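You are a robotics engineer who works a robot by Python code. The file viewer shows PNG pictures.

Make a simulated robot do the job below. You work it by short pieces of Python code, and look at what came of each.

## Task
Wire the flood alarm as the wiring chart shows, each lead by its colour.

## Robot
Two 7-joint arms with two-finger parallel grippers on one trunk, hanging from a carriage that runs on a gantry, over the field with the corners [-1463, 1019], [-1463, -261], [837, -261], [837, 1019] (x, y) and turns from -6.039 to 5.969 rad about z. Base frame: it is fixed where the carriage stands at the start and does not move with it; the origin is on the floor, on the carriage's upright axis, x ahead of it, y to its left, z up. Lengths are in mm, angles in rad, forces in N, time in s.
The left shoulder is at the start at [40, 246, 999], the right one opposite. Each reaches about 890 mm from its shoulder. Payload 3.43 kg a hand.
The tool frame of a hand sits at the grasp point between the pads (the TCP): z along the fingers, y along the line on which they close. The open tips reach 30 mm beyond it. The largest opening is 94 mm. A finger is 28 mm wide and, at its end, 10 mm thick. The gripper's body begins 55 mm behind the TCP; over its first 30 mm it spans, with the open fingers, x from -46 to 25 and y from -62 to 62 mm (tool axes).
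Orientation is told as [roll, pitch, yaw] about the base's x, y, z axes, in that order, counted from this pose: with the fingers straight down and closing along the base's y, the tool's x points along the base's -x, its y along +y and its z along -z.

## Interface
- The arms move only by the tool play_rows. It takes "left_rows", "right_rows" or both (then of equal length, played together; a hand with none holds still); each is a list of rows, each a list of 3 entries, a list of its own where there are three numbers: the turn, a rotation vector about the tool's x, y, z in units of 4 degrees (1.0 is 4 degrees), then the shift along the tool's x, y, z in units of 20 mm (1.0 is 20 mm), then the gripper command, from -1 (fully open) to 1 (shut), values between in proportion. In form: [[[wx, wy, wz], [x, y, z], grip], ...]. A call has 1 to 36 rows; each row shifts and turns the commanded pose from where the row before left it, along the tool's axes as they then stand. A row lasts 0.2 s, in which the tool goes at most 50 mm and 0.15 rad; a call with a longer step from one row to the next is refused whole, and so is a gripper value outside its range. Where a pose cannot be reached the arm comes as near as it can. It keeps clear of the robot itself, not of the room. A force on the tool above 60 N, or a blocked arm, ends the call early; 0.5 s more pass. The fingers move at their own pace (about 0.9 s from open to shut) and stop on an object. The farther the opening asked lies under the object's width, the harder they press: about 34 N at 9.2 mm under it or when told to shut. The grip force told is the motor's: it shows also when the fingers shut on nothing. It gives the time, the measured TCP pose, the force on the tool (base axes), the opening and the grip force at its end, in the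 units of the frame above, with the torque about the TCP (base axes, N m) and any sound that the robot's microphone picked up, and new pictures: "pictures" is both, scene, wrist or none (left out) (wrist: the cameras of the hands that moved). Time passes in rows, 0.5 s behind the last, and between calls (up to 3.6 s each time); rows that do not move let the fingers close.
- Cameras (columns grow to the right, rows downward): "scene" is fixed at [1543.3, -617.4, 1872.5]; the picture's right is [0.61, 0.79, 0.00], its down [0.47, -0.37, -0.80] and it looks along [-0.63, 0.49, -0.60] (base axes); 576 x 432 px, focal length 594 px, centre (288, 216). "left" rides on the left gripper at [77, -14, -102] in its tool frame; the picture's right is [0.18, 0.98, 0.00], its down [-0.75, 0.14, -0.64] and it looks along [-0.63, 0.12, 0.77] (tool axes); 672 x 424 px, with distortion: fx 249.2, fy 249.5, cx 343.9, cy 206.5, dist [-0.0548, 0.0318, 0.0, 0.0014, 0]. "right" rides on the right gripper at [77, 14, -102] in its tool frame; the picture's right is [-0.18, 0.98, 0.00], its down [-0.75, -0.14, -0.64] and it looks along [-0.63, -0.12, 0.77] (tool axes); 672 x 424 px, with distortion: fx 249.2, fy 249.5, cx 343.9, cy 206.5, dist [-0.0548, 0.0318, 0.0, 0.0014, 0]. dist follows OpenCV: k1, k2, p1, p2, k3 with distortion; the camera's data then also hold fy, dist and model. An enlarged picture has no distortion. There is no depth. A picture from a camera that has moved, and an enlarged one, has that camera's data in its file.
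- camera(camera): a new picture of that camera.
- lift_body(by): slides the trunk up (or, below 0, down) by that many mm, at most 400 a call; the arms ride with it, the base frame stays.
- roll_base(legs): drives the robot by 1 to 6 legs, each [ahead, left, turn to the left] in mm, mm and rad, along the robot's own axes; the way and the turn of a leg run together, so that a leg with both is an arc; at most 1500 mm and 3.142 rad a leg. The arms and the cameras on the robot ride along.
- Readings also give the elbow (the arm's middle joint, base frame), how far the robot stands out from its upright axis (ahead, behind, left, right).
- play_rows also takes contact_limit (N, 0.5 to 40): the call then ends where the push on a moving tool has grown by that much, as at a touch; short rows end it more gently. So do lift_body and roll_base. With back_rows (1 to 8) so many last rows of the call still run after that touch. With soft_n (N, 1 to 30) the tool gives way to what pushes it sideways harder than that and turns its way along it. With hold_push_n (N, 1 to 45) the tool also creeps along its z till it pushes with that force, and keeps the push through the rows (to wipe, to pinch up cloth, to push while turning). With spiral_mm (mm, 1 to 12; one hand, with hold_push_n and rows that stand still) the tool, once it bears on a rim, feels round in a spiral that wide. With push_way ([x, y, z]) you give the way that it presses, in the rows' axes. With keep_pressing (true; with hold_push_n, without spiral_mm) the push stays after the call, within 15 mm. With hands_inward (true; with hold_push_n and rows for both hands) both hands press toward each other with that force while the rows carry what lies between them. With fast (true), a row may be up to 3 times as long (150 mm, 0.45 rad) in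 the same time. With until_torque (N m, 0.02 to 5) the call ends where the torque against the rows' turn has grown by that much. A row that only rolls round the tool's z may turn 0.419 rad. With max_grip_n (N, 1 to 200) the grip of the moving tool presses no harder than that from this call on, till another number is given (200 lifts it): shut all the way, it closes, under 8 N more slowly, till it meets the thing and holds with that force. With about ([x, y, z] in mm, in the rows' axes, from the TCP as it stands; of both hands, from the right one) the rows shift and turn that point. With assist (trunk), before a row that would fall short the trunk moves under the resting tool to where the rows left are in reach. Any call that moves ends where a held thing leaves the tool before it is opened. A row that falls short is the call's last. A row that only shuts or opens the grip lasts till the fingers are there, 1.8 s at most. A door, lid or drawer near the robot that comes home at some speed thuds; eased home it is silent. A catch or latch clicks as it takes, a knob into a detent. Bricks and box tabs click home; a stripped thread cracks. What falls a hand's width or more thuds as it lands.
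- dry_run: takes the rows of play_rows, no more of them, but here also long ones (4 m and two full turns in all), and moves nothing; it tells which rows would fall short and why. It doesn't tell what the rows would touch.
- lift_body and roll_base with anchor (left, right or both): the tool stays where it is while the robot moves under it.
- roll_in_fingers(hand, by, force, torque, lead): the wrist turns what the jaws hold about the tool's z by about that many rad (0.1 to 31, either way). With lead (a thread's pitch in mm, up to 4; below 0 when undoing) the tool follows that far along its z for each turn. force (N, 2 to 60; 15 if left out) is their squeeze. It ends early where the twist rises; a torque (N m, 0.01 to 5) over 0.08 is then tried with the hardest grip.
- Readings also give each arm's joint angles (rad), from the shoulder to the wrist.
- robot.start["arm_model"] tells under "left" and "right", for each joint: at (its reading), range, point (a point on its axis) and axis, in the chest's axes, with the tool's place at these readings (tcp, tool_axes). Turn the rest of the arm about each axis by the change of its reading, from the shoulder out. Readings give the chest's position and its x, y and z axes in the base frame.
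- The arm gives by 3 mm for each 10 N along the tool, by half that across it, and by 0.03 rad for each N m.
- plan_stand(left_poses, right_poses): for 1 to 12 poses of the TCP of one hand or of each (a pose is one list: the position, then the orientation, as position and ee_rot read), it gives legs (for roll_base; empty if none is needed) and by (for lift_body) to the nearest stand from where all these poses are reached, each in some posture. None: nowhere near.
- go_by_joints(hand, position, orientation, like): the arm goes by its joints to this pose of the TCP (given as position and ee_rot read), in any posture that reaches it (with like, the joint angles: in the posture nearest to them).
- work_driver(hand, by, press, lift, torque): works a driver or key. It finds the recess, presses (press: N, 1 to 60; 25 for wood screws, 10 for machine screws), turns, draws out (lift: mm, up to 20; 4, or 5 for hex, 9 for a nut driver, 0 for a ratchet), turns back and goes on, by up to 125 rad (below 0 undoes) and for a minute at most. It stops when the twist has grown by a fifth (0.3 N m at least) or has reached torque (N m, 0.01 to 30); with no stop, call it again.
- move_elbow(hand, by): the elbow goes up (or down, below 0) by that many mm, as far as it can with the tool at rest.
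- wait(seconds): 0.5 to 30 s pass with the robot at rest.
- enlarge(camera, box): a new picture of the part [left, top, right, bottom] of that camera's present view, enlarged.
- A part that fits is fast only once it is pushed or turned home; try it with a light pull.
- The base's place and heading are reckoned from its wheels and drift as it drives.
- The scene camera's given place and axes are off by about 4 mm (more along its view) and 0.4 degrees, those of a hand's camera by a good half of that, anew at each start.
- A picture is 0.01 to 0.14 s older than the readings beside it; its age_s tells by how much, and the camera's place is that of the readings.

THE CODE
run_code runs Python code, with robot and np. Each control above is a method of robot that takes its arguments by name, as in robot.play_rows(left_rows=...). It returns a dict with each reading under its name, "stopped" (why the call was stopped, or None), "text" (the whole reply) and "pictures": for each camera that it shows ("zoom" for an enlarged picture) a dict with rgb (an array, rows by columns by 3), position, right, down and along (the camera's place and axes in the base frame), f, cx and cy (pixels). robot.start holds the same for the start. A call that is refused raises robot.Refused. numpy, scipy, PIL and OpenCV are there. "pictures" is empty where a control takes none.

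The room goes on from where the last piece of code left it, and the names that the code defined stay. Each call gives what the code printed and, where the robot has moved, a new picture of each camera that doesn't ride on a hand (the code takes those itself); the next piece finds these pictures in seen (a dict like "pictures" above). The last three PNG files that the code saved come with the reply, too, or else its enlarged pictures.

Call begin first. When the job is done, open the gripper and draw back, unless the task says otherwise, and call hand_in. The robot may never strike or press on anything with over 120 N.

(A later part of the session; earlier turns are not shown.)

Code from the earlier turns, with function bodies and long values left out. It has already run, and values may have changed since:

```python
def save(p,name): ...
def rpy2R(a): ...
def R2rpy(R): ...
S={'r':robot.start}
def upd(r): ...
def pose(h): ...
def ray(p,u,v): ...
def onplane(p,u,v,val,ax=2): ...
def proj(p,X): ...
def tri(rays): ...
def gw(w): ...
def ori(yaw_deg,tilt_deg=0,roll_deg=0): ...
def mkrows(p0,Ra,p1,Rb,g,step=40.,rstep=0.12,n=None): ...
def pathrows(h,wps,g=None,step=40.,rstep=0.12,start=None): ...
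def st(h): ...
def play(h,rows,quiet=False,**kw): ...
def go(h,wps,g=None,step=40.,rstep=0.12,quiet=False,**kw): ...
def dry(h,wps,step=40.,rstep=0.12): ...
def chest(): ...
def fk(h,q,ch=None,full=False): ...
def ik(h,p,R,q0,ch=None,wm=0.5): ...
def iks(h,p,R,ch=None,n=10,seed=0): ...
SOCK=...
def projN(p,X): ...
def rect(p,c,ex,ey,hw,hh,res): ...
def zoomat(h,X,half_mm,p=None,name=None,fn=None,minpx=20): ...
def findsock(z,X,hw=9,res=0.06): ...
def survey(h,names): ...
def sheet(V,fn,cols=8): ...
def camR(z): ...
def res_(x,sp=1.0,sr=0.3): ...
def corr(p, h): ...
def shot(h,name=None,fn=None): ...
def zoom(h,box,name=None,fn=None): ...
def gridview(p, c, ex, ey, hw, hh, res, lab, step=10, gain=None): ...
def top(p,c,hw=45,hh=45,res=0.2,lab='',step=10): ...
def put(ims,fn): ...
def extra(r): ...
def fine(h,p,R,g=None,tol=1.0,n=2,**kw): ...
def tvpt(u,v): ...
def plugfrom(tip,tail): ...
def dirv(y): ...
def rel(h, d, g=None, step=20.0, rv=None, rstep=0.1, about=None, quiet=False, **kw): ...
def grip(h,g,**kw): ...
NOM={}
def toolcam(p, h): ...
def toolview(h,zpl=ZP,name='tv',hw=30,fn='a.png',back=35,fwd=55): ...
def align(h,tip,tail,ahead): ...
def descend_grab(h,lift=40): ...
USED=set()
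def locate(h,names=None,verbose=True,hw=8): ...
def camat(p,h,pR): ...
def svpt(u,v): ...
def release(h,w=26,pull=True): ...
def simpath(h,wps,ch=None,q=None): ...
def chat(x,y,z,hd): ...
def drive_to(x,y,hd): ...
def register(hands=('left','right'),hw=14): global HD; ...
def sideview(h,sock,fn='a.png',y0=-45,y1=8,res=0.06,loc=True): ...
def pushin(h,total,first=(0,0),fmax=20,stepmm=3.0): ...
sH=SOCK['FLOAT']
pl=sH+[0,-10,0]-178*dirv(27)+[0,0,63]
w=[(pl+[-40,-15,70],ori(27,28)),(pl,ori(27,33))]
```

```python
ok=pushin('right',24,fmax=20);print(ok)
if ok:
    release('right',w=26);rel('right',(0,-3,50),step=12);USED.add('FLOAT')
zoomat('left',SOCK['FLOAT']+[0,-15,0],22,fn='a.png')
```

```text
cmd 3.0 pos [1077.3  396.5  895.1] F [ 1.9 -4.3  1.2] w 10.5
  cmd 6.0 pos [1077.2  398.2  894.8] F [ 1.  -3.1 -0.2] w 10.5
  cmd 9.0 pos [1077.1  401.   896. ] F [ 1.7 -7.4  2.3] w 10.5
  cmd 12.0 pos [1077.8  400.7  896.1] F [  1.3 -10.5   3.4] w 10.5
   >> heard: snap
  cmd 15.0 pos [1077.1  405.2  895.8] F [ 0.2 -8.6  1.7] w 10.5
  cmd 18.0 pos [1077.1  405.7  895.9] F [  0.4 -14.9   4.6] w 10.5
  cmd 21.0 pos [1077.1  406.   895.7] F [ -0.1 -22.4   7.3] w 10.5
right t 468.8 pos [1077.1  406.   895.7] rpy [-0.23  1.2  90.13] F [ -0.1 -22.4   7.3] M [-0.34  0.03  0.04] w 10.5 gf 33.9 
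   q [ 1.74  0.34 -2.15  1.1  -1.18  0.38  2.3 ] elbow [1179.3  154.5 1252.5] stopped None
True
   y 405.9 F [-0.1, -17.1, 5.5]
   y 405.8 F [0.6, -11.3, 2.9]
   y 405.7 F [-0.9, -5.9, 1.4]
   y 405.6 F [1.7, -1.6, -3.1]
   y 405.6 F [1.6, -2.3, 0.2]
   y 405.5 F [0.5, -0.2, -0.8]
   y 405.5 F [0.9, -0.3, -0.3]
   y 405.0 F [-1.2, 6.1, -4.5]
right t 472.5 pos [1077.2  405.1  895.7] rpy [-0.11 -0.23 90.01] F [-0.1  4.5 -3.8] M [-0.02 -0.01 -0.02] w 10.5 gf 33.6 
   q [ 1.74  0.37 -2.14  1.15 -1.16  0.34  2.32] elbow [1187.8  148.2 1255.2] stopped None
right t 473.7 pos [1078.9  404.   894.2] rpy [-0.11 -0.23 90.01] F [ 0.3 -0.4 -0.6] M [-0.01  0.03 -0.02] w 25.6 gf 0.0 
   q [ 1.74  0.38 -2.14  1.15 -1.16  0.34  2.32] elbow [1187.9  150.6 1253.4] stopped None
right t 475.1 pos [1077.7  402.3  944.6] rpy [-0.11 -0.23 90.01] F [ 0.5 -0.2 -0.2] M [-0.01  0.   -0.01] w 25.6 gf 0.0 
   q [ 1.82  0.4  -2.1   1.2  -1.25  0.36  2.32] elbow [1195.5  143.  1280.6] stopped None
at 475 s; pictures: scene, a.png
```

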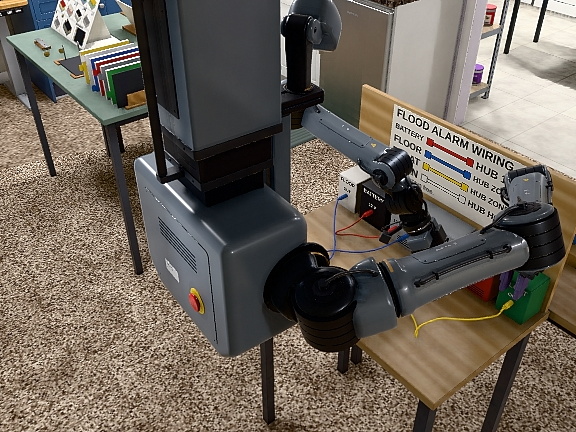

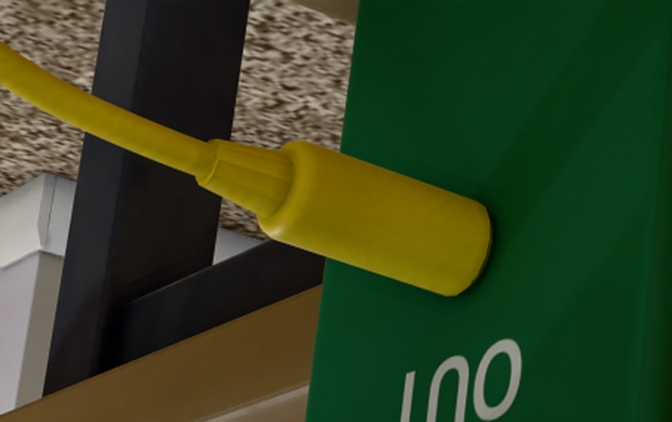

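```python
go('left',[((860,310,1010),ori(27,28)),((520,280,1030),ori(40,20))],quiet=True)
go('right',[((1077,385,1010),ori(90,0)),((1040,385,1010),ori(180,0))],quiet=True)
ims=[]
def chk(h,names):
    for nm in names:
        z=zoomat(h,SOCK[nm]+[0,-16,0],26)
        ims.append(gridview(z,SOCK[nm]+[0,-18,0],(1,0,0),(0,-1,0),13,26,0.1,nm,step=5))
go('right',[((1040,402,1000),ori(180,0))]);chk('right',['FLOAT'])
go('right',[((935,402,1000),ori(180,0))]);chk('right',['HORN'])
go('right',[((820,402,1000),ori(180,0))]);chk('right',['HH','Z3'])
put(ims,'a.png');shot('right',fn='b.png')
```

```text
right t 482.1 pos [1040.2  402.4 1001.8] rpy [   0.34    0.   -179.68] F [ 0.6 -0.1 -1.1] M [ 0.02 -0.01  0.02] w 25.6 gf 0.0 
   q [ 2.    0.28 -2.26  1.24 -1.16  0.57  0.88] elbow [1157.1  140.7 1336.5] stopped None
right t 483.2 pos [ 936.   402.6 1000.3] rpy [ -0.29   0.   179.74] F [ 0.8 -0.2 -0.3] M [-0.01  0.02  0.05] w 25.6 gf 0.0 
   q [ 1.94  0.09 -2.17  1.14 -1.2   0.56  1.01] elbow [1090.9  154.6 1324.7] stopped None
right t 484.2 pos [818.4 402.2 999.8] rpy [  -0.11    0.11 -179.74] F [-0.1  0.3 -0.2] M [ 0.    0.03 -0.01] w 25.6 gf 0.0 
   q [ 1.9  -0.25 -2.23  0.84 -1.21  0.72  1.06] elbow [ 980.   149.5 1303.1] stopped None
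at 484 s; pictures: scene, a.png, b.png
```

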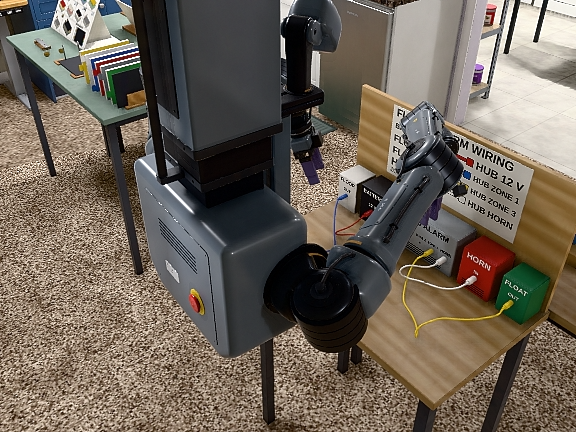

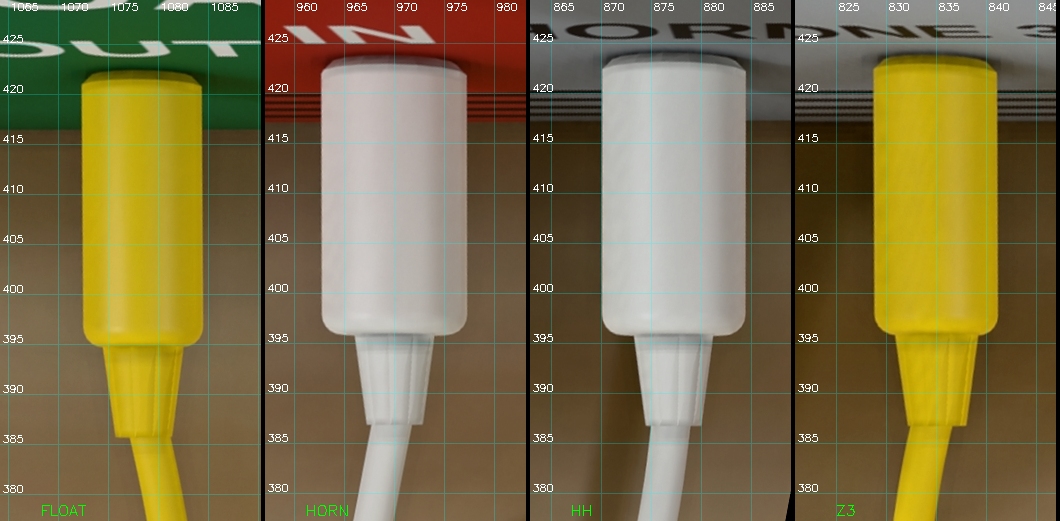

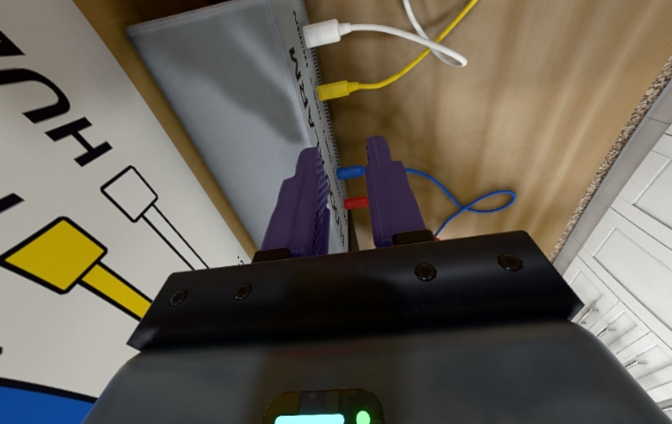

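```python
go('right',[((1000,380,1010),ori(140,0)),((1077,385,1000),ori(90,0))],quiet=True)
ims=[]
go('left',[((545,380,1010),ori(0,0)),((545,402,1000),ori(0,0))]);chk('left',['FLOOR'])
go('left',[((650,402,1000),ori(0,0))]);chk('left',['BAT'])
go('left',[((765,402,1000),ori(0,0))]);chk('left',['12V','Z1'])
put(ims,'a.png')
```

```text
left t 489.3 pos [ 543.9  401.8 1001.8] rpy [-0.29 -0.06  0.34] F [-0.4 -0.5 -0.5] M [ 0.   -0.01  0.01] w 66.2 gf 0.2 
   q [ 1.98  0.6  -2.15  1.34 -1.31  0.41  0.75] elbow [ 425.4  144.5 1317.9] stopped None
left t 491.1 pos [ 648.9  404.  1000.8] rpy [ 0.23  0.4  -0.17] F [-0.3  0.5  0.1] M [-0.01  0.02  0.  ] w 66.2 gf 0.0 
   q [ 1.96  0.41 -2.13  1.34 -1.27  0.43  0.94] elbow [ 490.2  167.6 1325.9] stopped None
left t 492.1 pos [762.7 400.9 998.2] rpy [-0.11  0.17  0.06] F [ 0.3  0.1 -0.1] M [ 0.    0.02 -0.02] w 66.2 gf 0.0 
   q [ 1.91  0.15 -2.07  1.18 -1.28  0.48  1.06] elbow [ 573.5  180.9 1316.5] stopped None
at 492 s; pictures: scene, a.png
```

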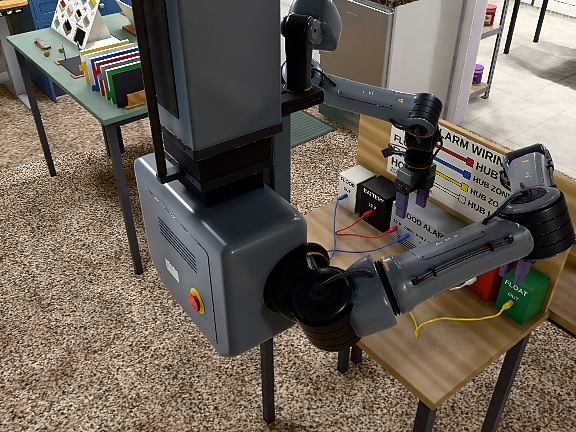

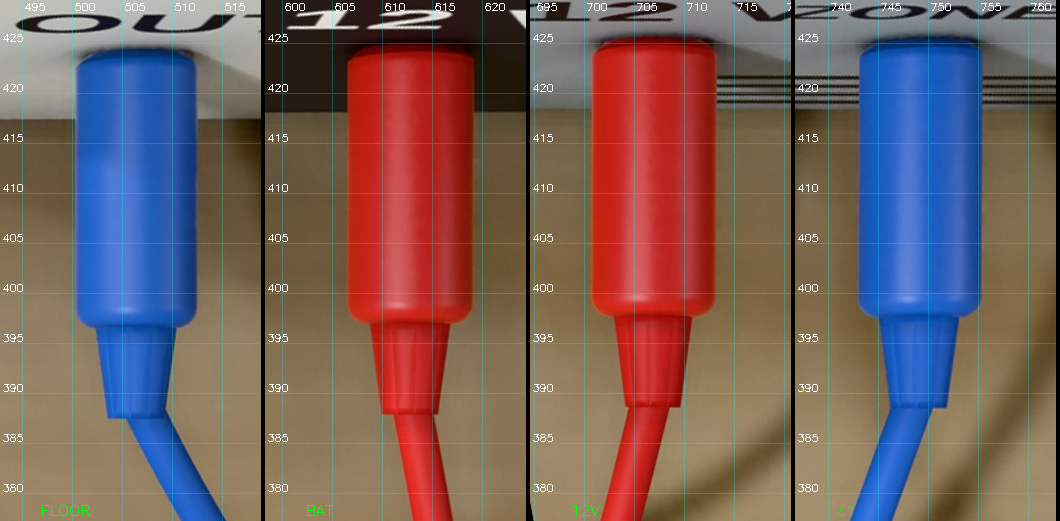

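```python
go('left',[((700,330,1020),ori(20,10)),((560,280,1030),ori(40,20))],quiet=True)
go('right',[((1077.3,401,935),ori(90,0))],g=gw(26),step=20)
toolview('right',zpl=872.3,fn='a.png')
```

```text
right t 495.5 pos [1077.   400.9  934.8] rpy [ 0.23  0.11 89.84] F [ 0.8 -0.4  0.1] M [ 0.04 -0.01  0.01] w 25.6 gf 0.0 
   q [ 1.82  0.39 -2.15  1.21 -1.2   0.39  2.35] elbow [1190.5  143.5 1281. ] stopped None
at 495 s; pictures: scene, a.png
```

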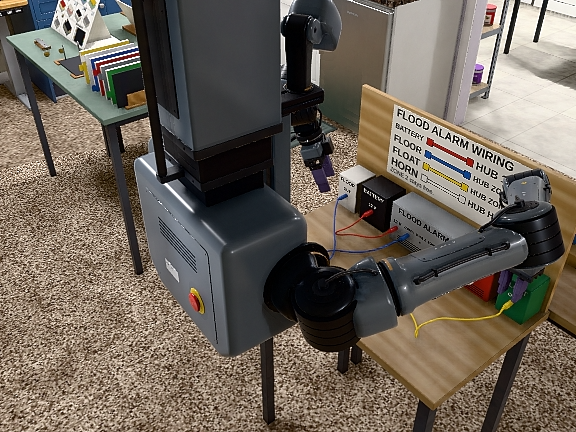

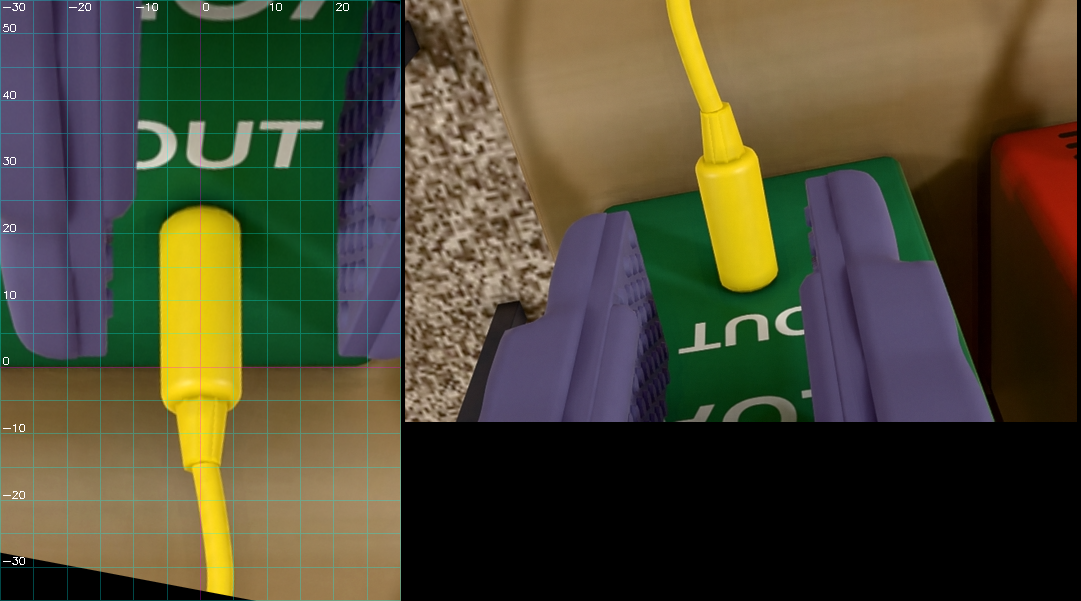

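```python
rel('right',(0,0.5,-40),step=8,contact_limit=5)
grip('right',1.0)
for i in range(7):
    r=rel('right',(0,1.6,0),step=0.8,quiet=True);F=np.array(r['right_contact_force']);print(r['right_position'],F)
    if F[1]<-16:break
for i in range(5):
    if S['r']['right_contact_force'][1]>-7:break
    r=rel('right',(0,-1.4,0),step=0.8,quiet=True);print(r['right_position'],r['right_contact_force'])
grip('right',gw(28))
rel('right',(0,-3,50),step=12)
go('right',[((1077,385,1010),ori(90,0)),((1040,385,1010),ori(180,0))],quiet=True)
ims=[]
go('right',[((1040,402,1000),ori(180,0))]);chk('right',['FLOAT'])
go('right',[((935,402,1000),ori(180,0))]);chk('right',['HORN'])
put(ims,'a.png')
```

```text
right t 497.5 pos [1076.1  401.5  894. ] rpy [ 0.23  0.11 89.84] F [ 0.5 -0.1 -0.3] M [-0.01  0.02  0.01] w 25.6 gf 0.0 
   q [ 1.76  0.37 -2.18  1.19 -1.12  0.37  2.37] elbow [1190.1  152.3 1260.3] stopped None
right t 498.5 pos [1076.3  400.9  894.7] rpy [ 0.11  0.11 89.73] F [ 1.5 -0.8  0.4] M [-0.03 -0.04 -0.07] w 10.7 gf 33.9 
   q [ 1.76  0.37 -2.18  1.19 -1.13  0.37  2.37] elbow [1190.1  152.3 1260.3] stopped None
[1076.4, 400.9, 894.8] [ 0.7 -3.3  1.1]
[1076.4, 401.2, 895.0] [ 1.6 -9.2  3.9]
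[1076.4, 401.2, 895.0] [  2.  -10.7   3.6]
[1076.5, 401.3, 895.1] [  0.9 -16.1   5.5]
[1076.5, 401.3, 895.0] [2.5, -12.0, 4.6]
[1076.4, 401.2, 895.0] [2.2, -7.3, 2.6]
[1076.4, 401.1, 894.9] [2.4, -4.3, 1.4]
right t 504.6 pos [1076.1  401.2  895. ] rpy [-0.17  0.57 89.61] F [-0.1  0.  -0.7] M [ 0.02 -0.02  0.01] w 27.7 gf 0.0 
   q [ 1.76  0.36 -2.18  1.17 -1.14  0.38  2.36] elbow [1184.9  150.6 1259.2] stopped None
right t 505.9 pos [1077.8  399.2  946.3] rpy [ 0.17  0.17 90.07] F [ 0.3 -0.1 -0.6] M [0.01 0.   0.  ] w 27.7 gf 0.0 
   q [ 1.85  0.39 -2.15  1.22 -1.22  0.4   2.34] elbow [1192.5  145.7 1287.6] stopped None
right t 510.2 pos [1039.1  399.2 1001.5] rpy [  0.11   0.06 179.97] F [ 0.2  0.3 -0.6] M [-0.01  0.01  0.04] w 27.7 gf 0.1 
   q [ 2.01  0.28 -2.27  1.26 -1.15  0.57  0.9 ] elbow [1160.4  139.6 1337.1] stopped None
right t 511.3 pos [933.3 406.2 998.6] rpy [ -0.11  -0.17 179.91] F [0.2 0.1 0.1] M [-0.01 -0.02 -0.02] w 27.7 gf 0.2 
   q [ 1.94  0.07 -2.19  1.12 -1.19  0.58  1.  ] elbow [1087.1  157.2 1324.9] stopped None
at 511 s; pictures: scene, a.png
```

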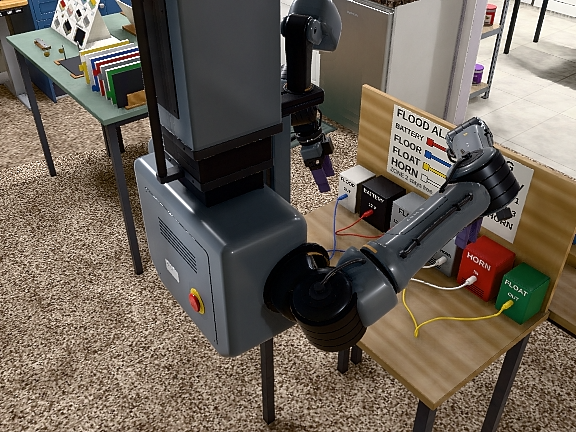

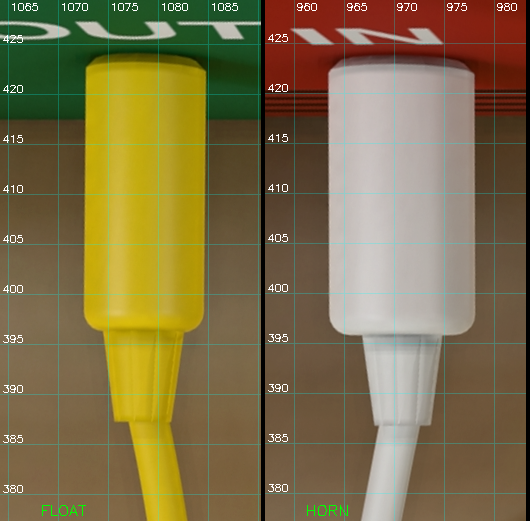

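```python
go('right',[((960,330,1030),ori(150,0)),((1030,260,1040),ori(120,10))],g=-1,quiet=True)
go('left',[((560,250,1040),ori(50,10))],g=-1,quiet=True)
r=upd(robot.lift_body(by=120));extra(r)
drive_to(330,-250,90)
r=upd(robot.wait(seconds=5));extra(r);st('left');st('right')
zoom('scene',[300,160,560,355],fn='a.png');zoom('scene',[380,215,480,290],fn='b.png');shot('right',fn='c.png')
```

```text
>> right hand out of reach, approached as far as the arm can: row 1
base [330.1, -248.2, 1.583] 90.69921896920931 [331.9, -248.7, 1306.6] None
left t 524.9 pos [  37.6  180.2 1133.1] rpy [  0.06 -10.03  53.34] F [-0.5  0.9  0.8] M [-0.03  0.    0.  ] w 94.0 gf 0.2 
   q [ 2.15  1.07 -1.98  2.13 -1.35  0.22  1.97] elbow [-203.2  -55.8 1398. ] stopped None
right t 524.9 pos [ 513.3  212.6 1134.6] rpy [ -0.06 -10.03 123.36] F [-0.4 -0.1  0.5] M [ 0.   -0.02 -0.03] w 94.0 gf 0.1 
   q [ 2.12  0.75 -1.97  2.06 -1.24  0.22  2.3 ] elbow [ 782.5   29.7 1436.2] stopped None
at 525 s; pictures: scene, a.png, b.png, c.png
```

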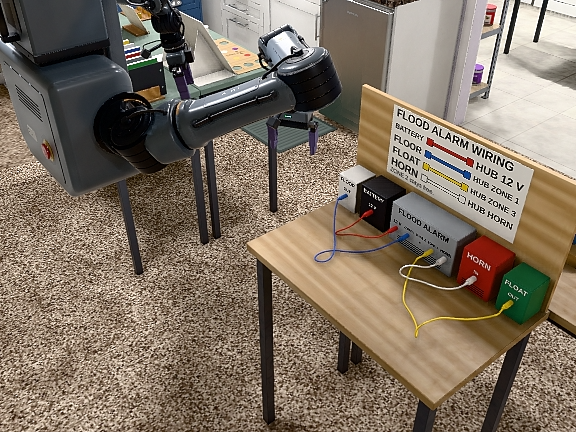

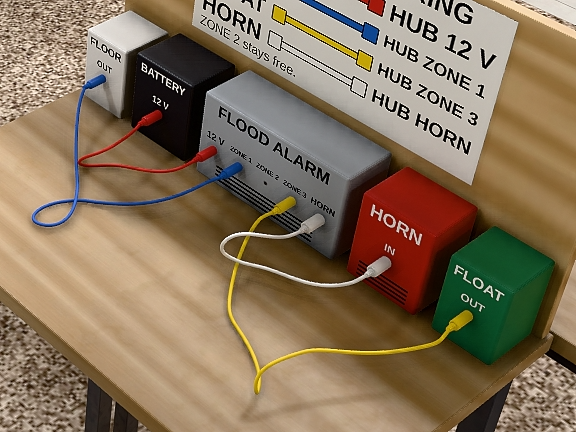

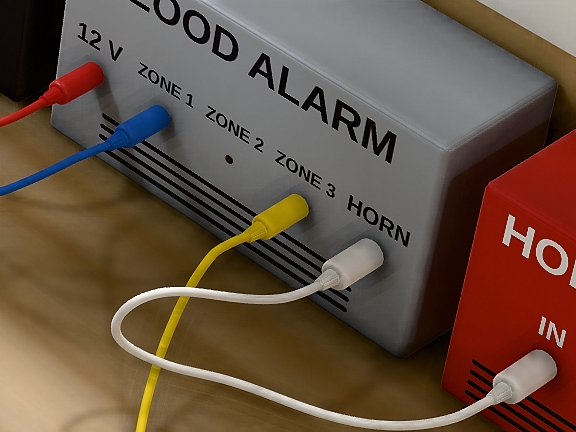

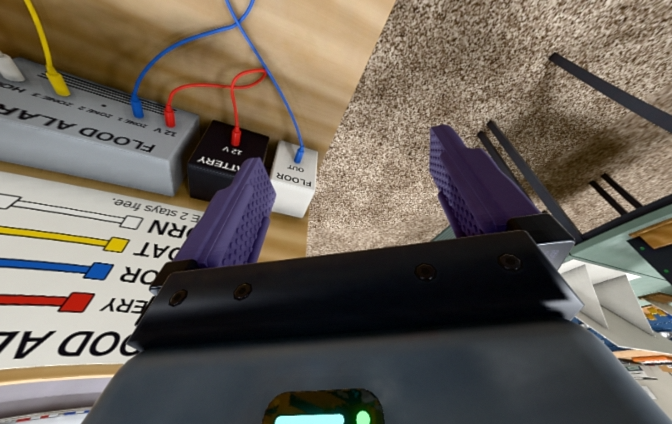

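Request:
hand_in()

```text
Handed in.
```

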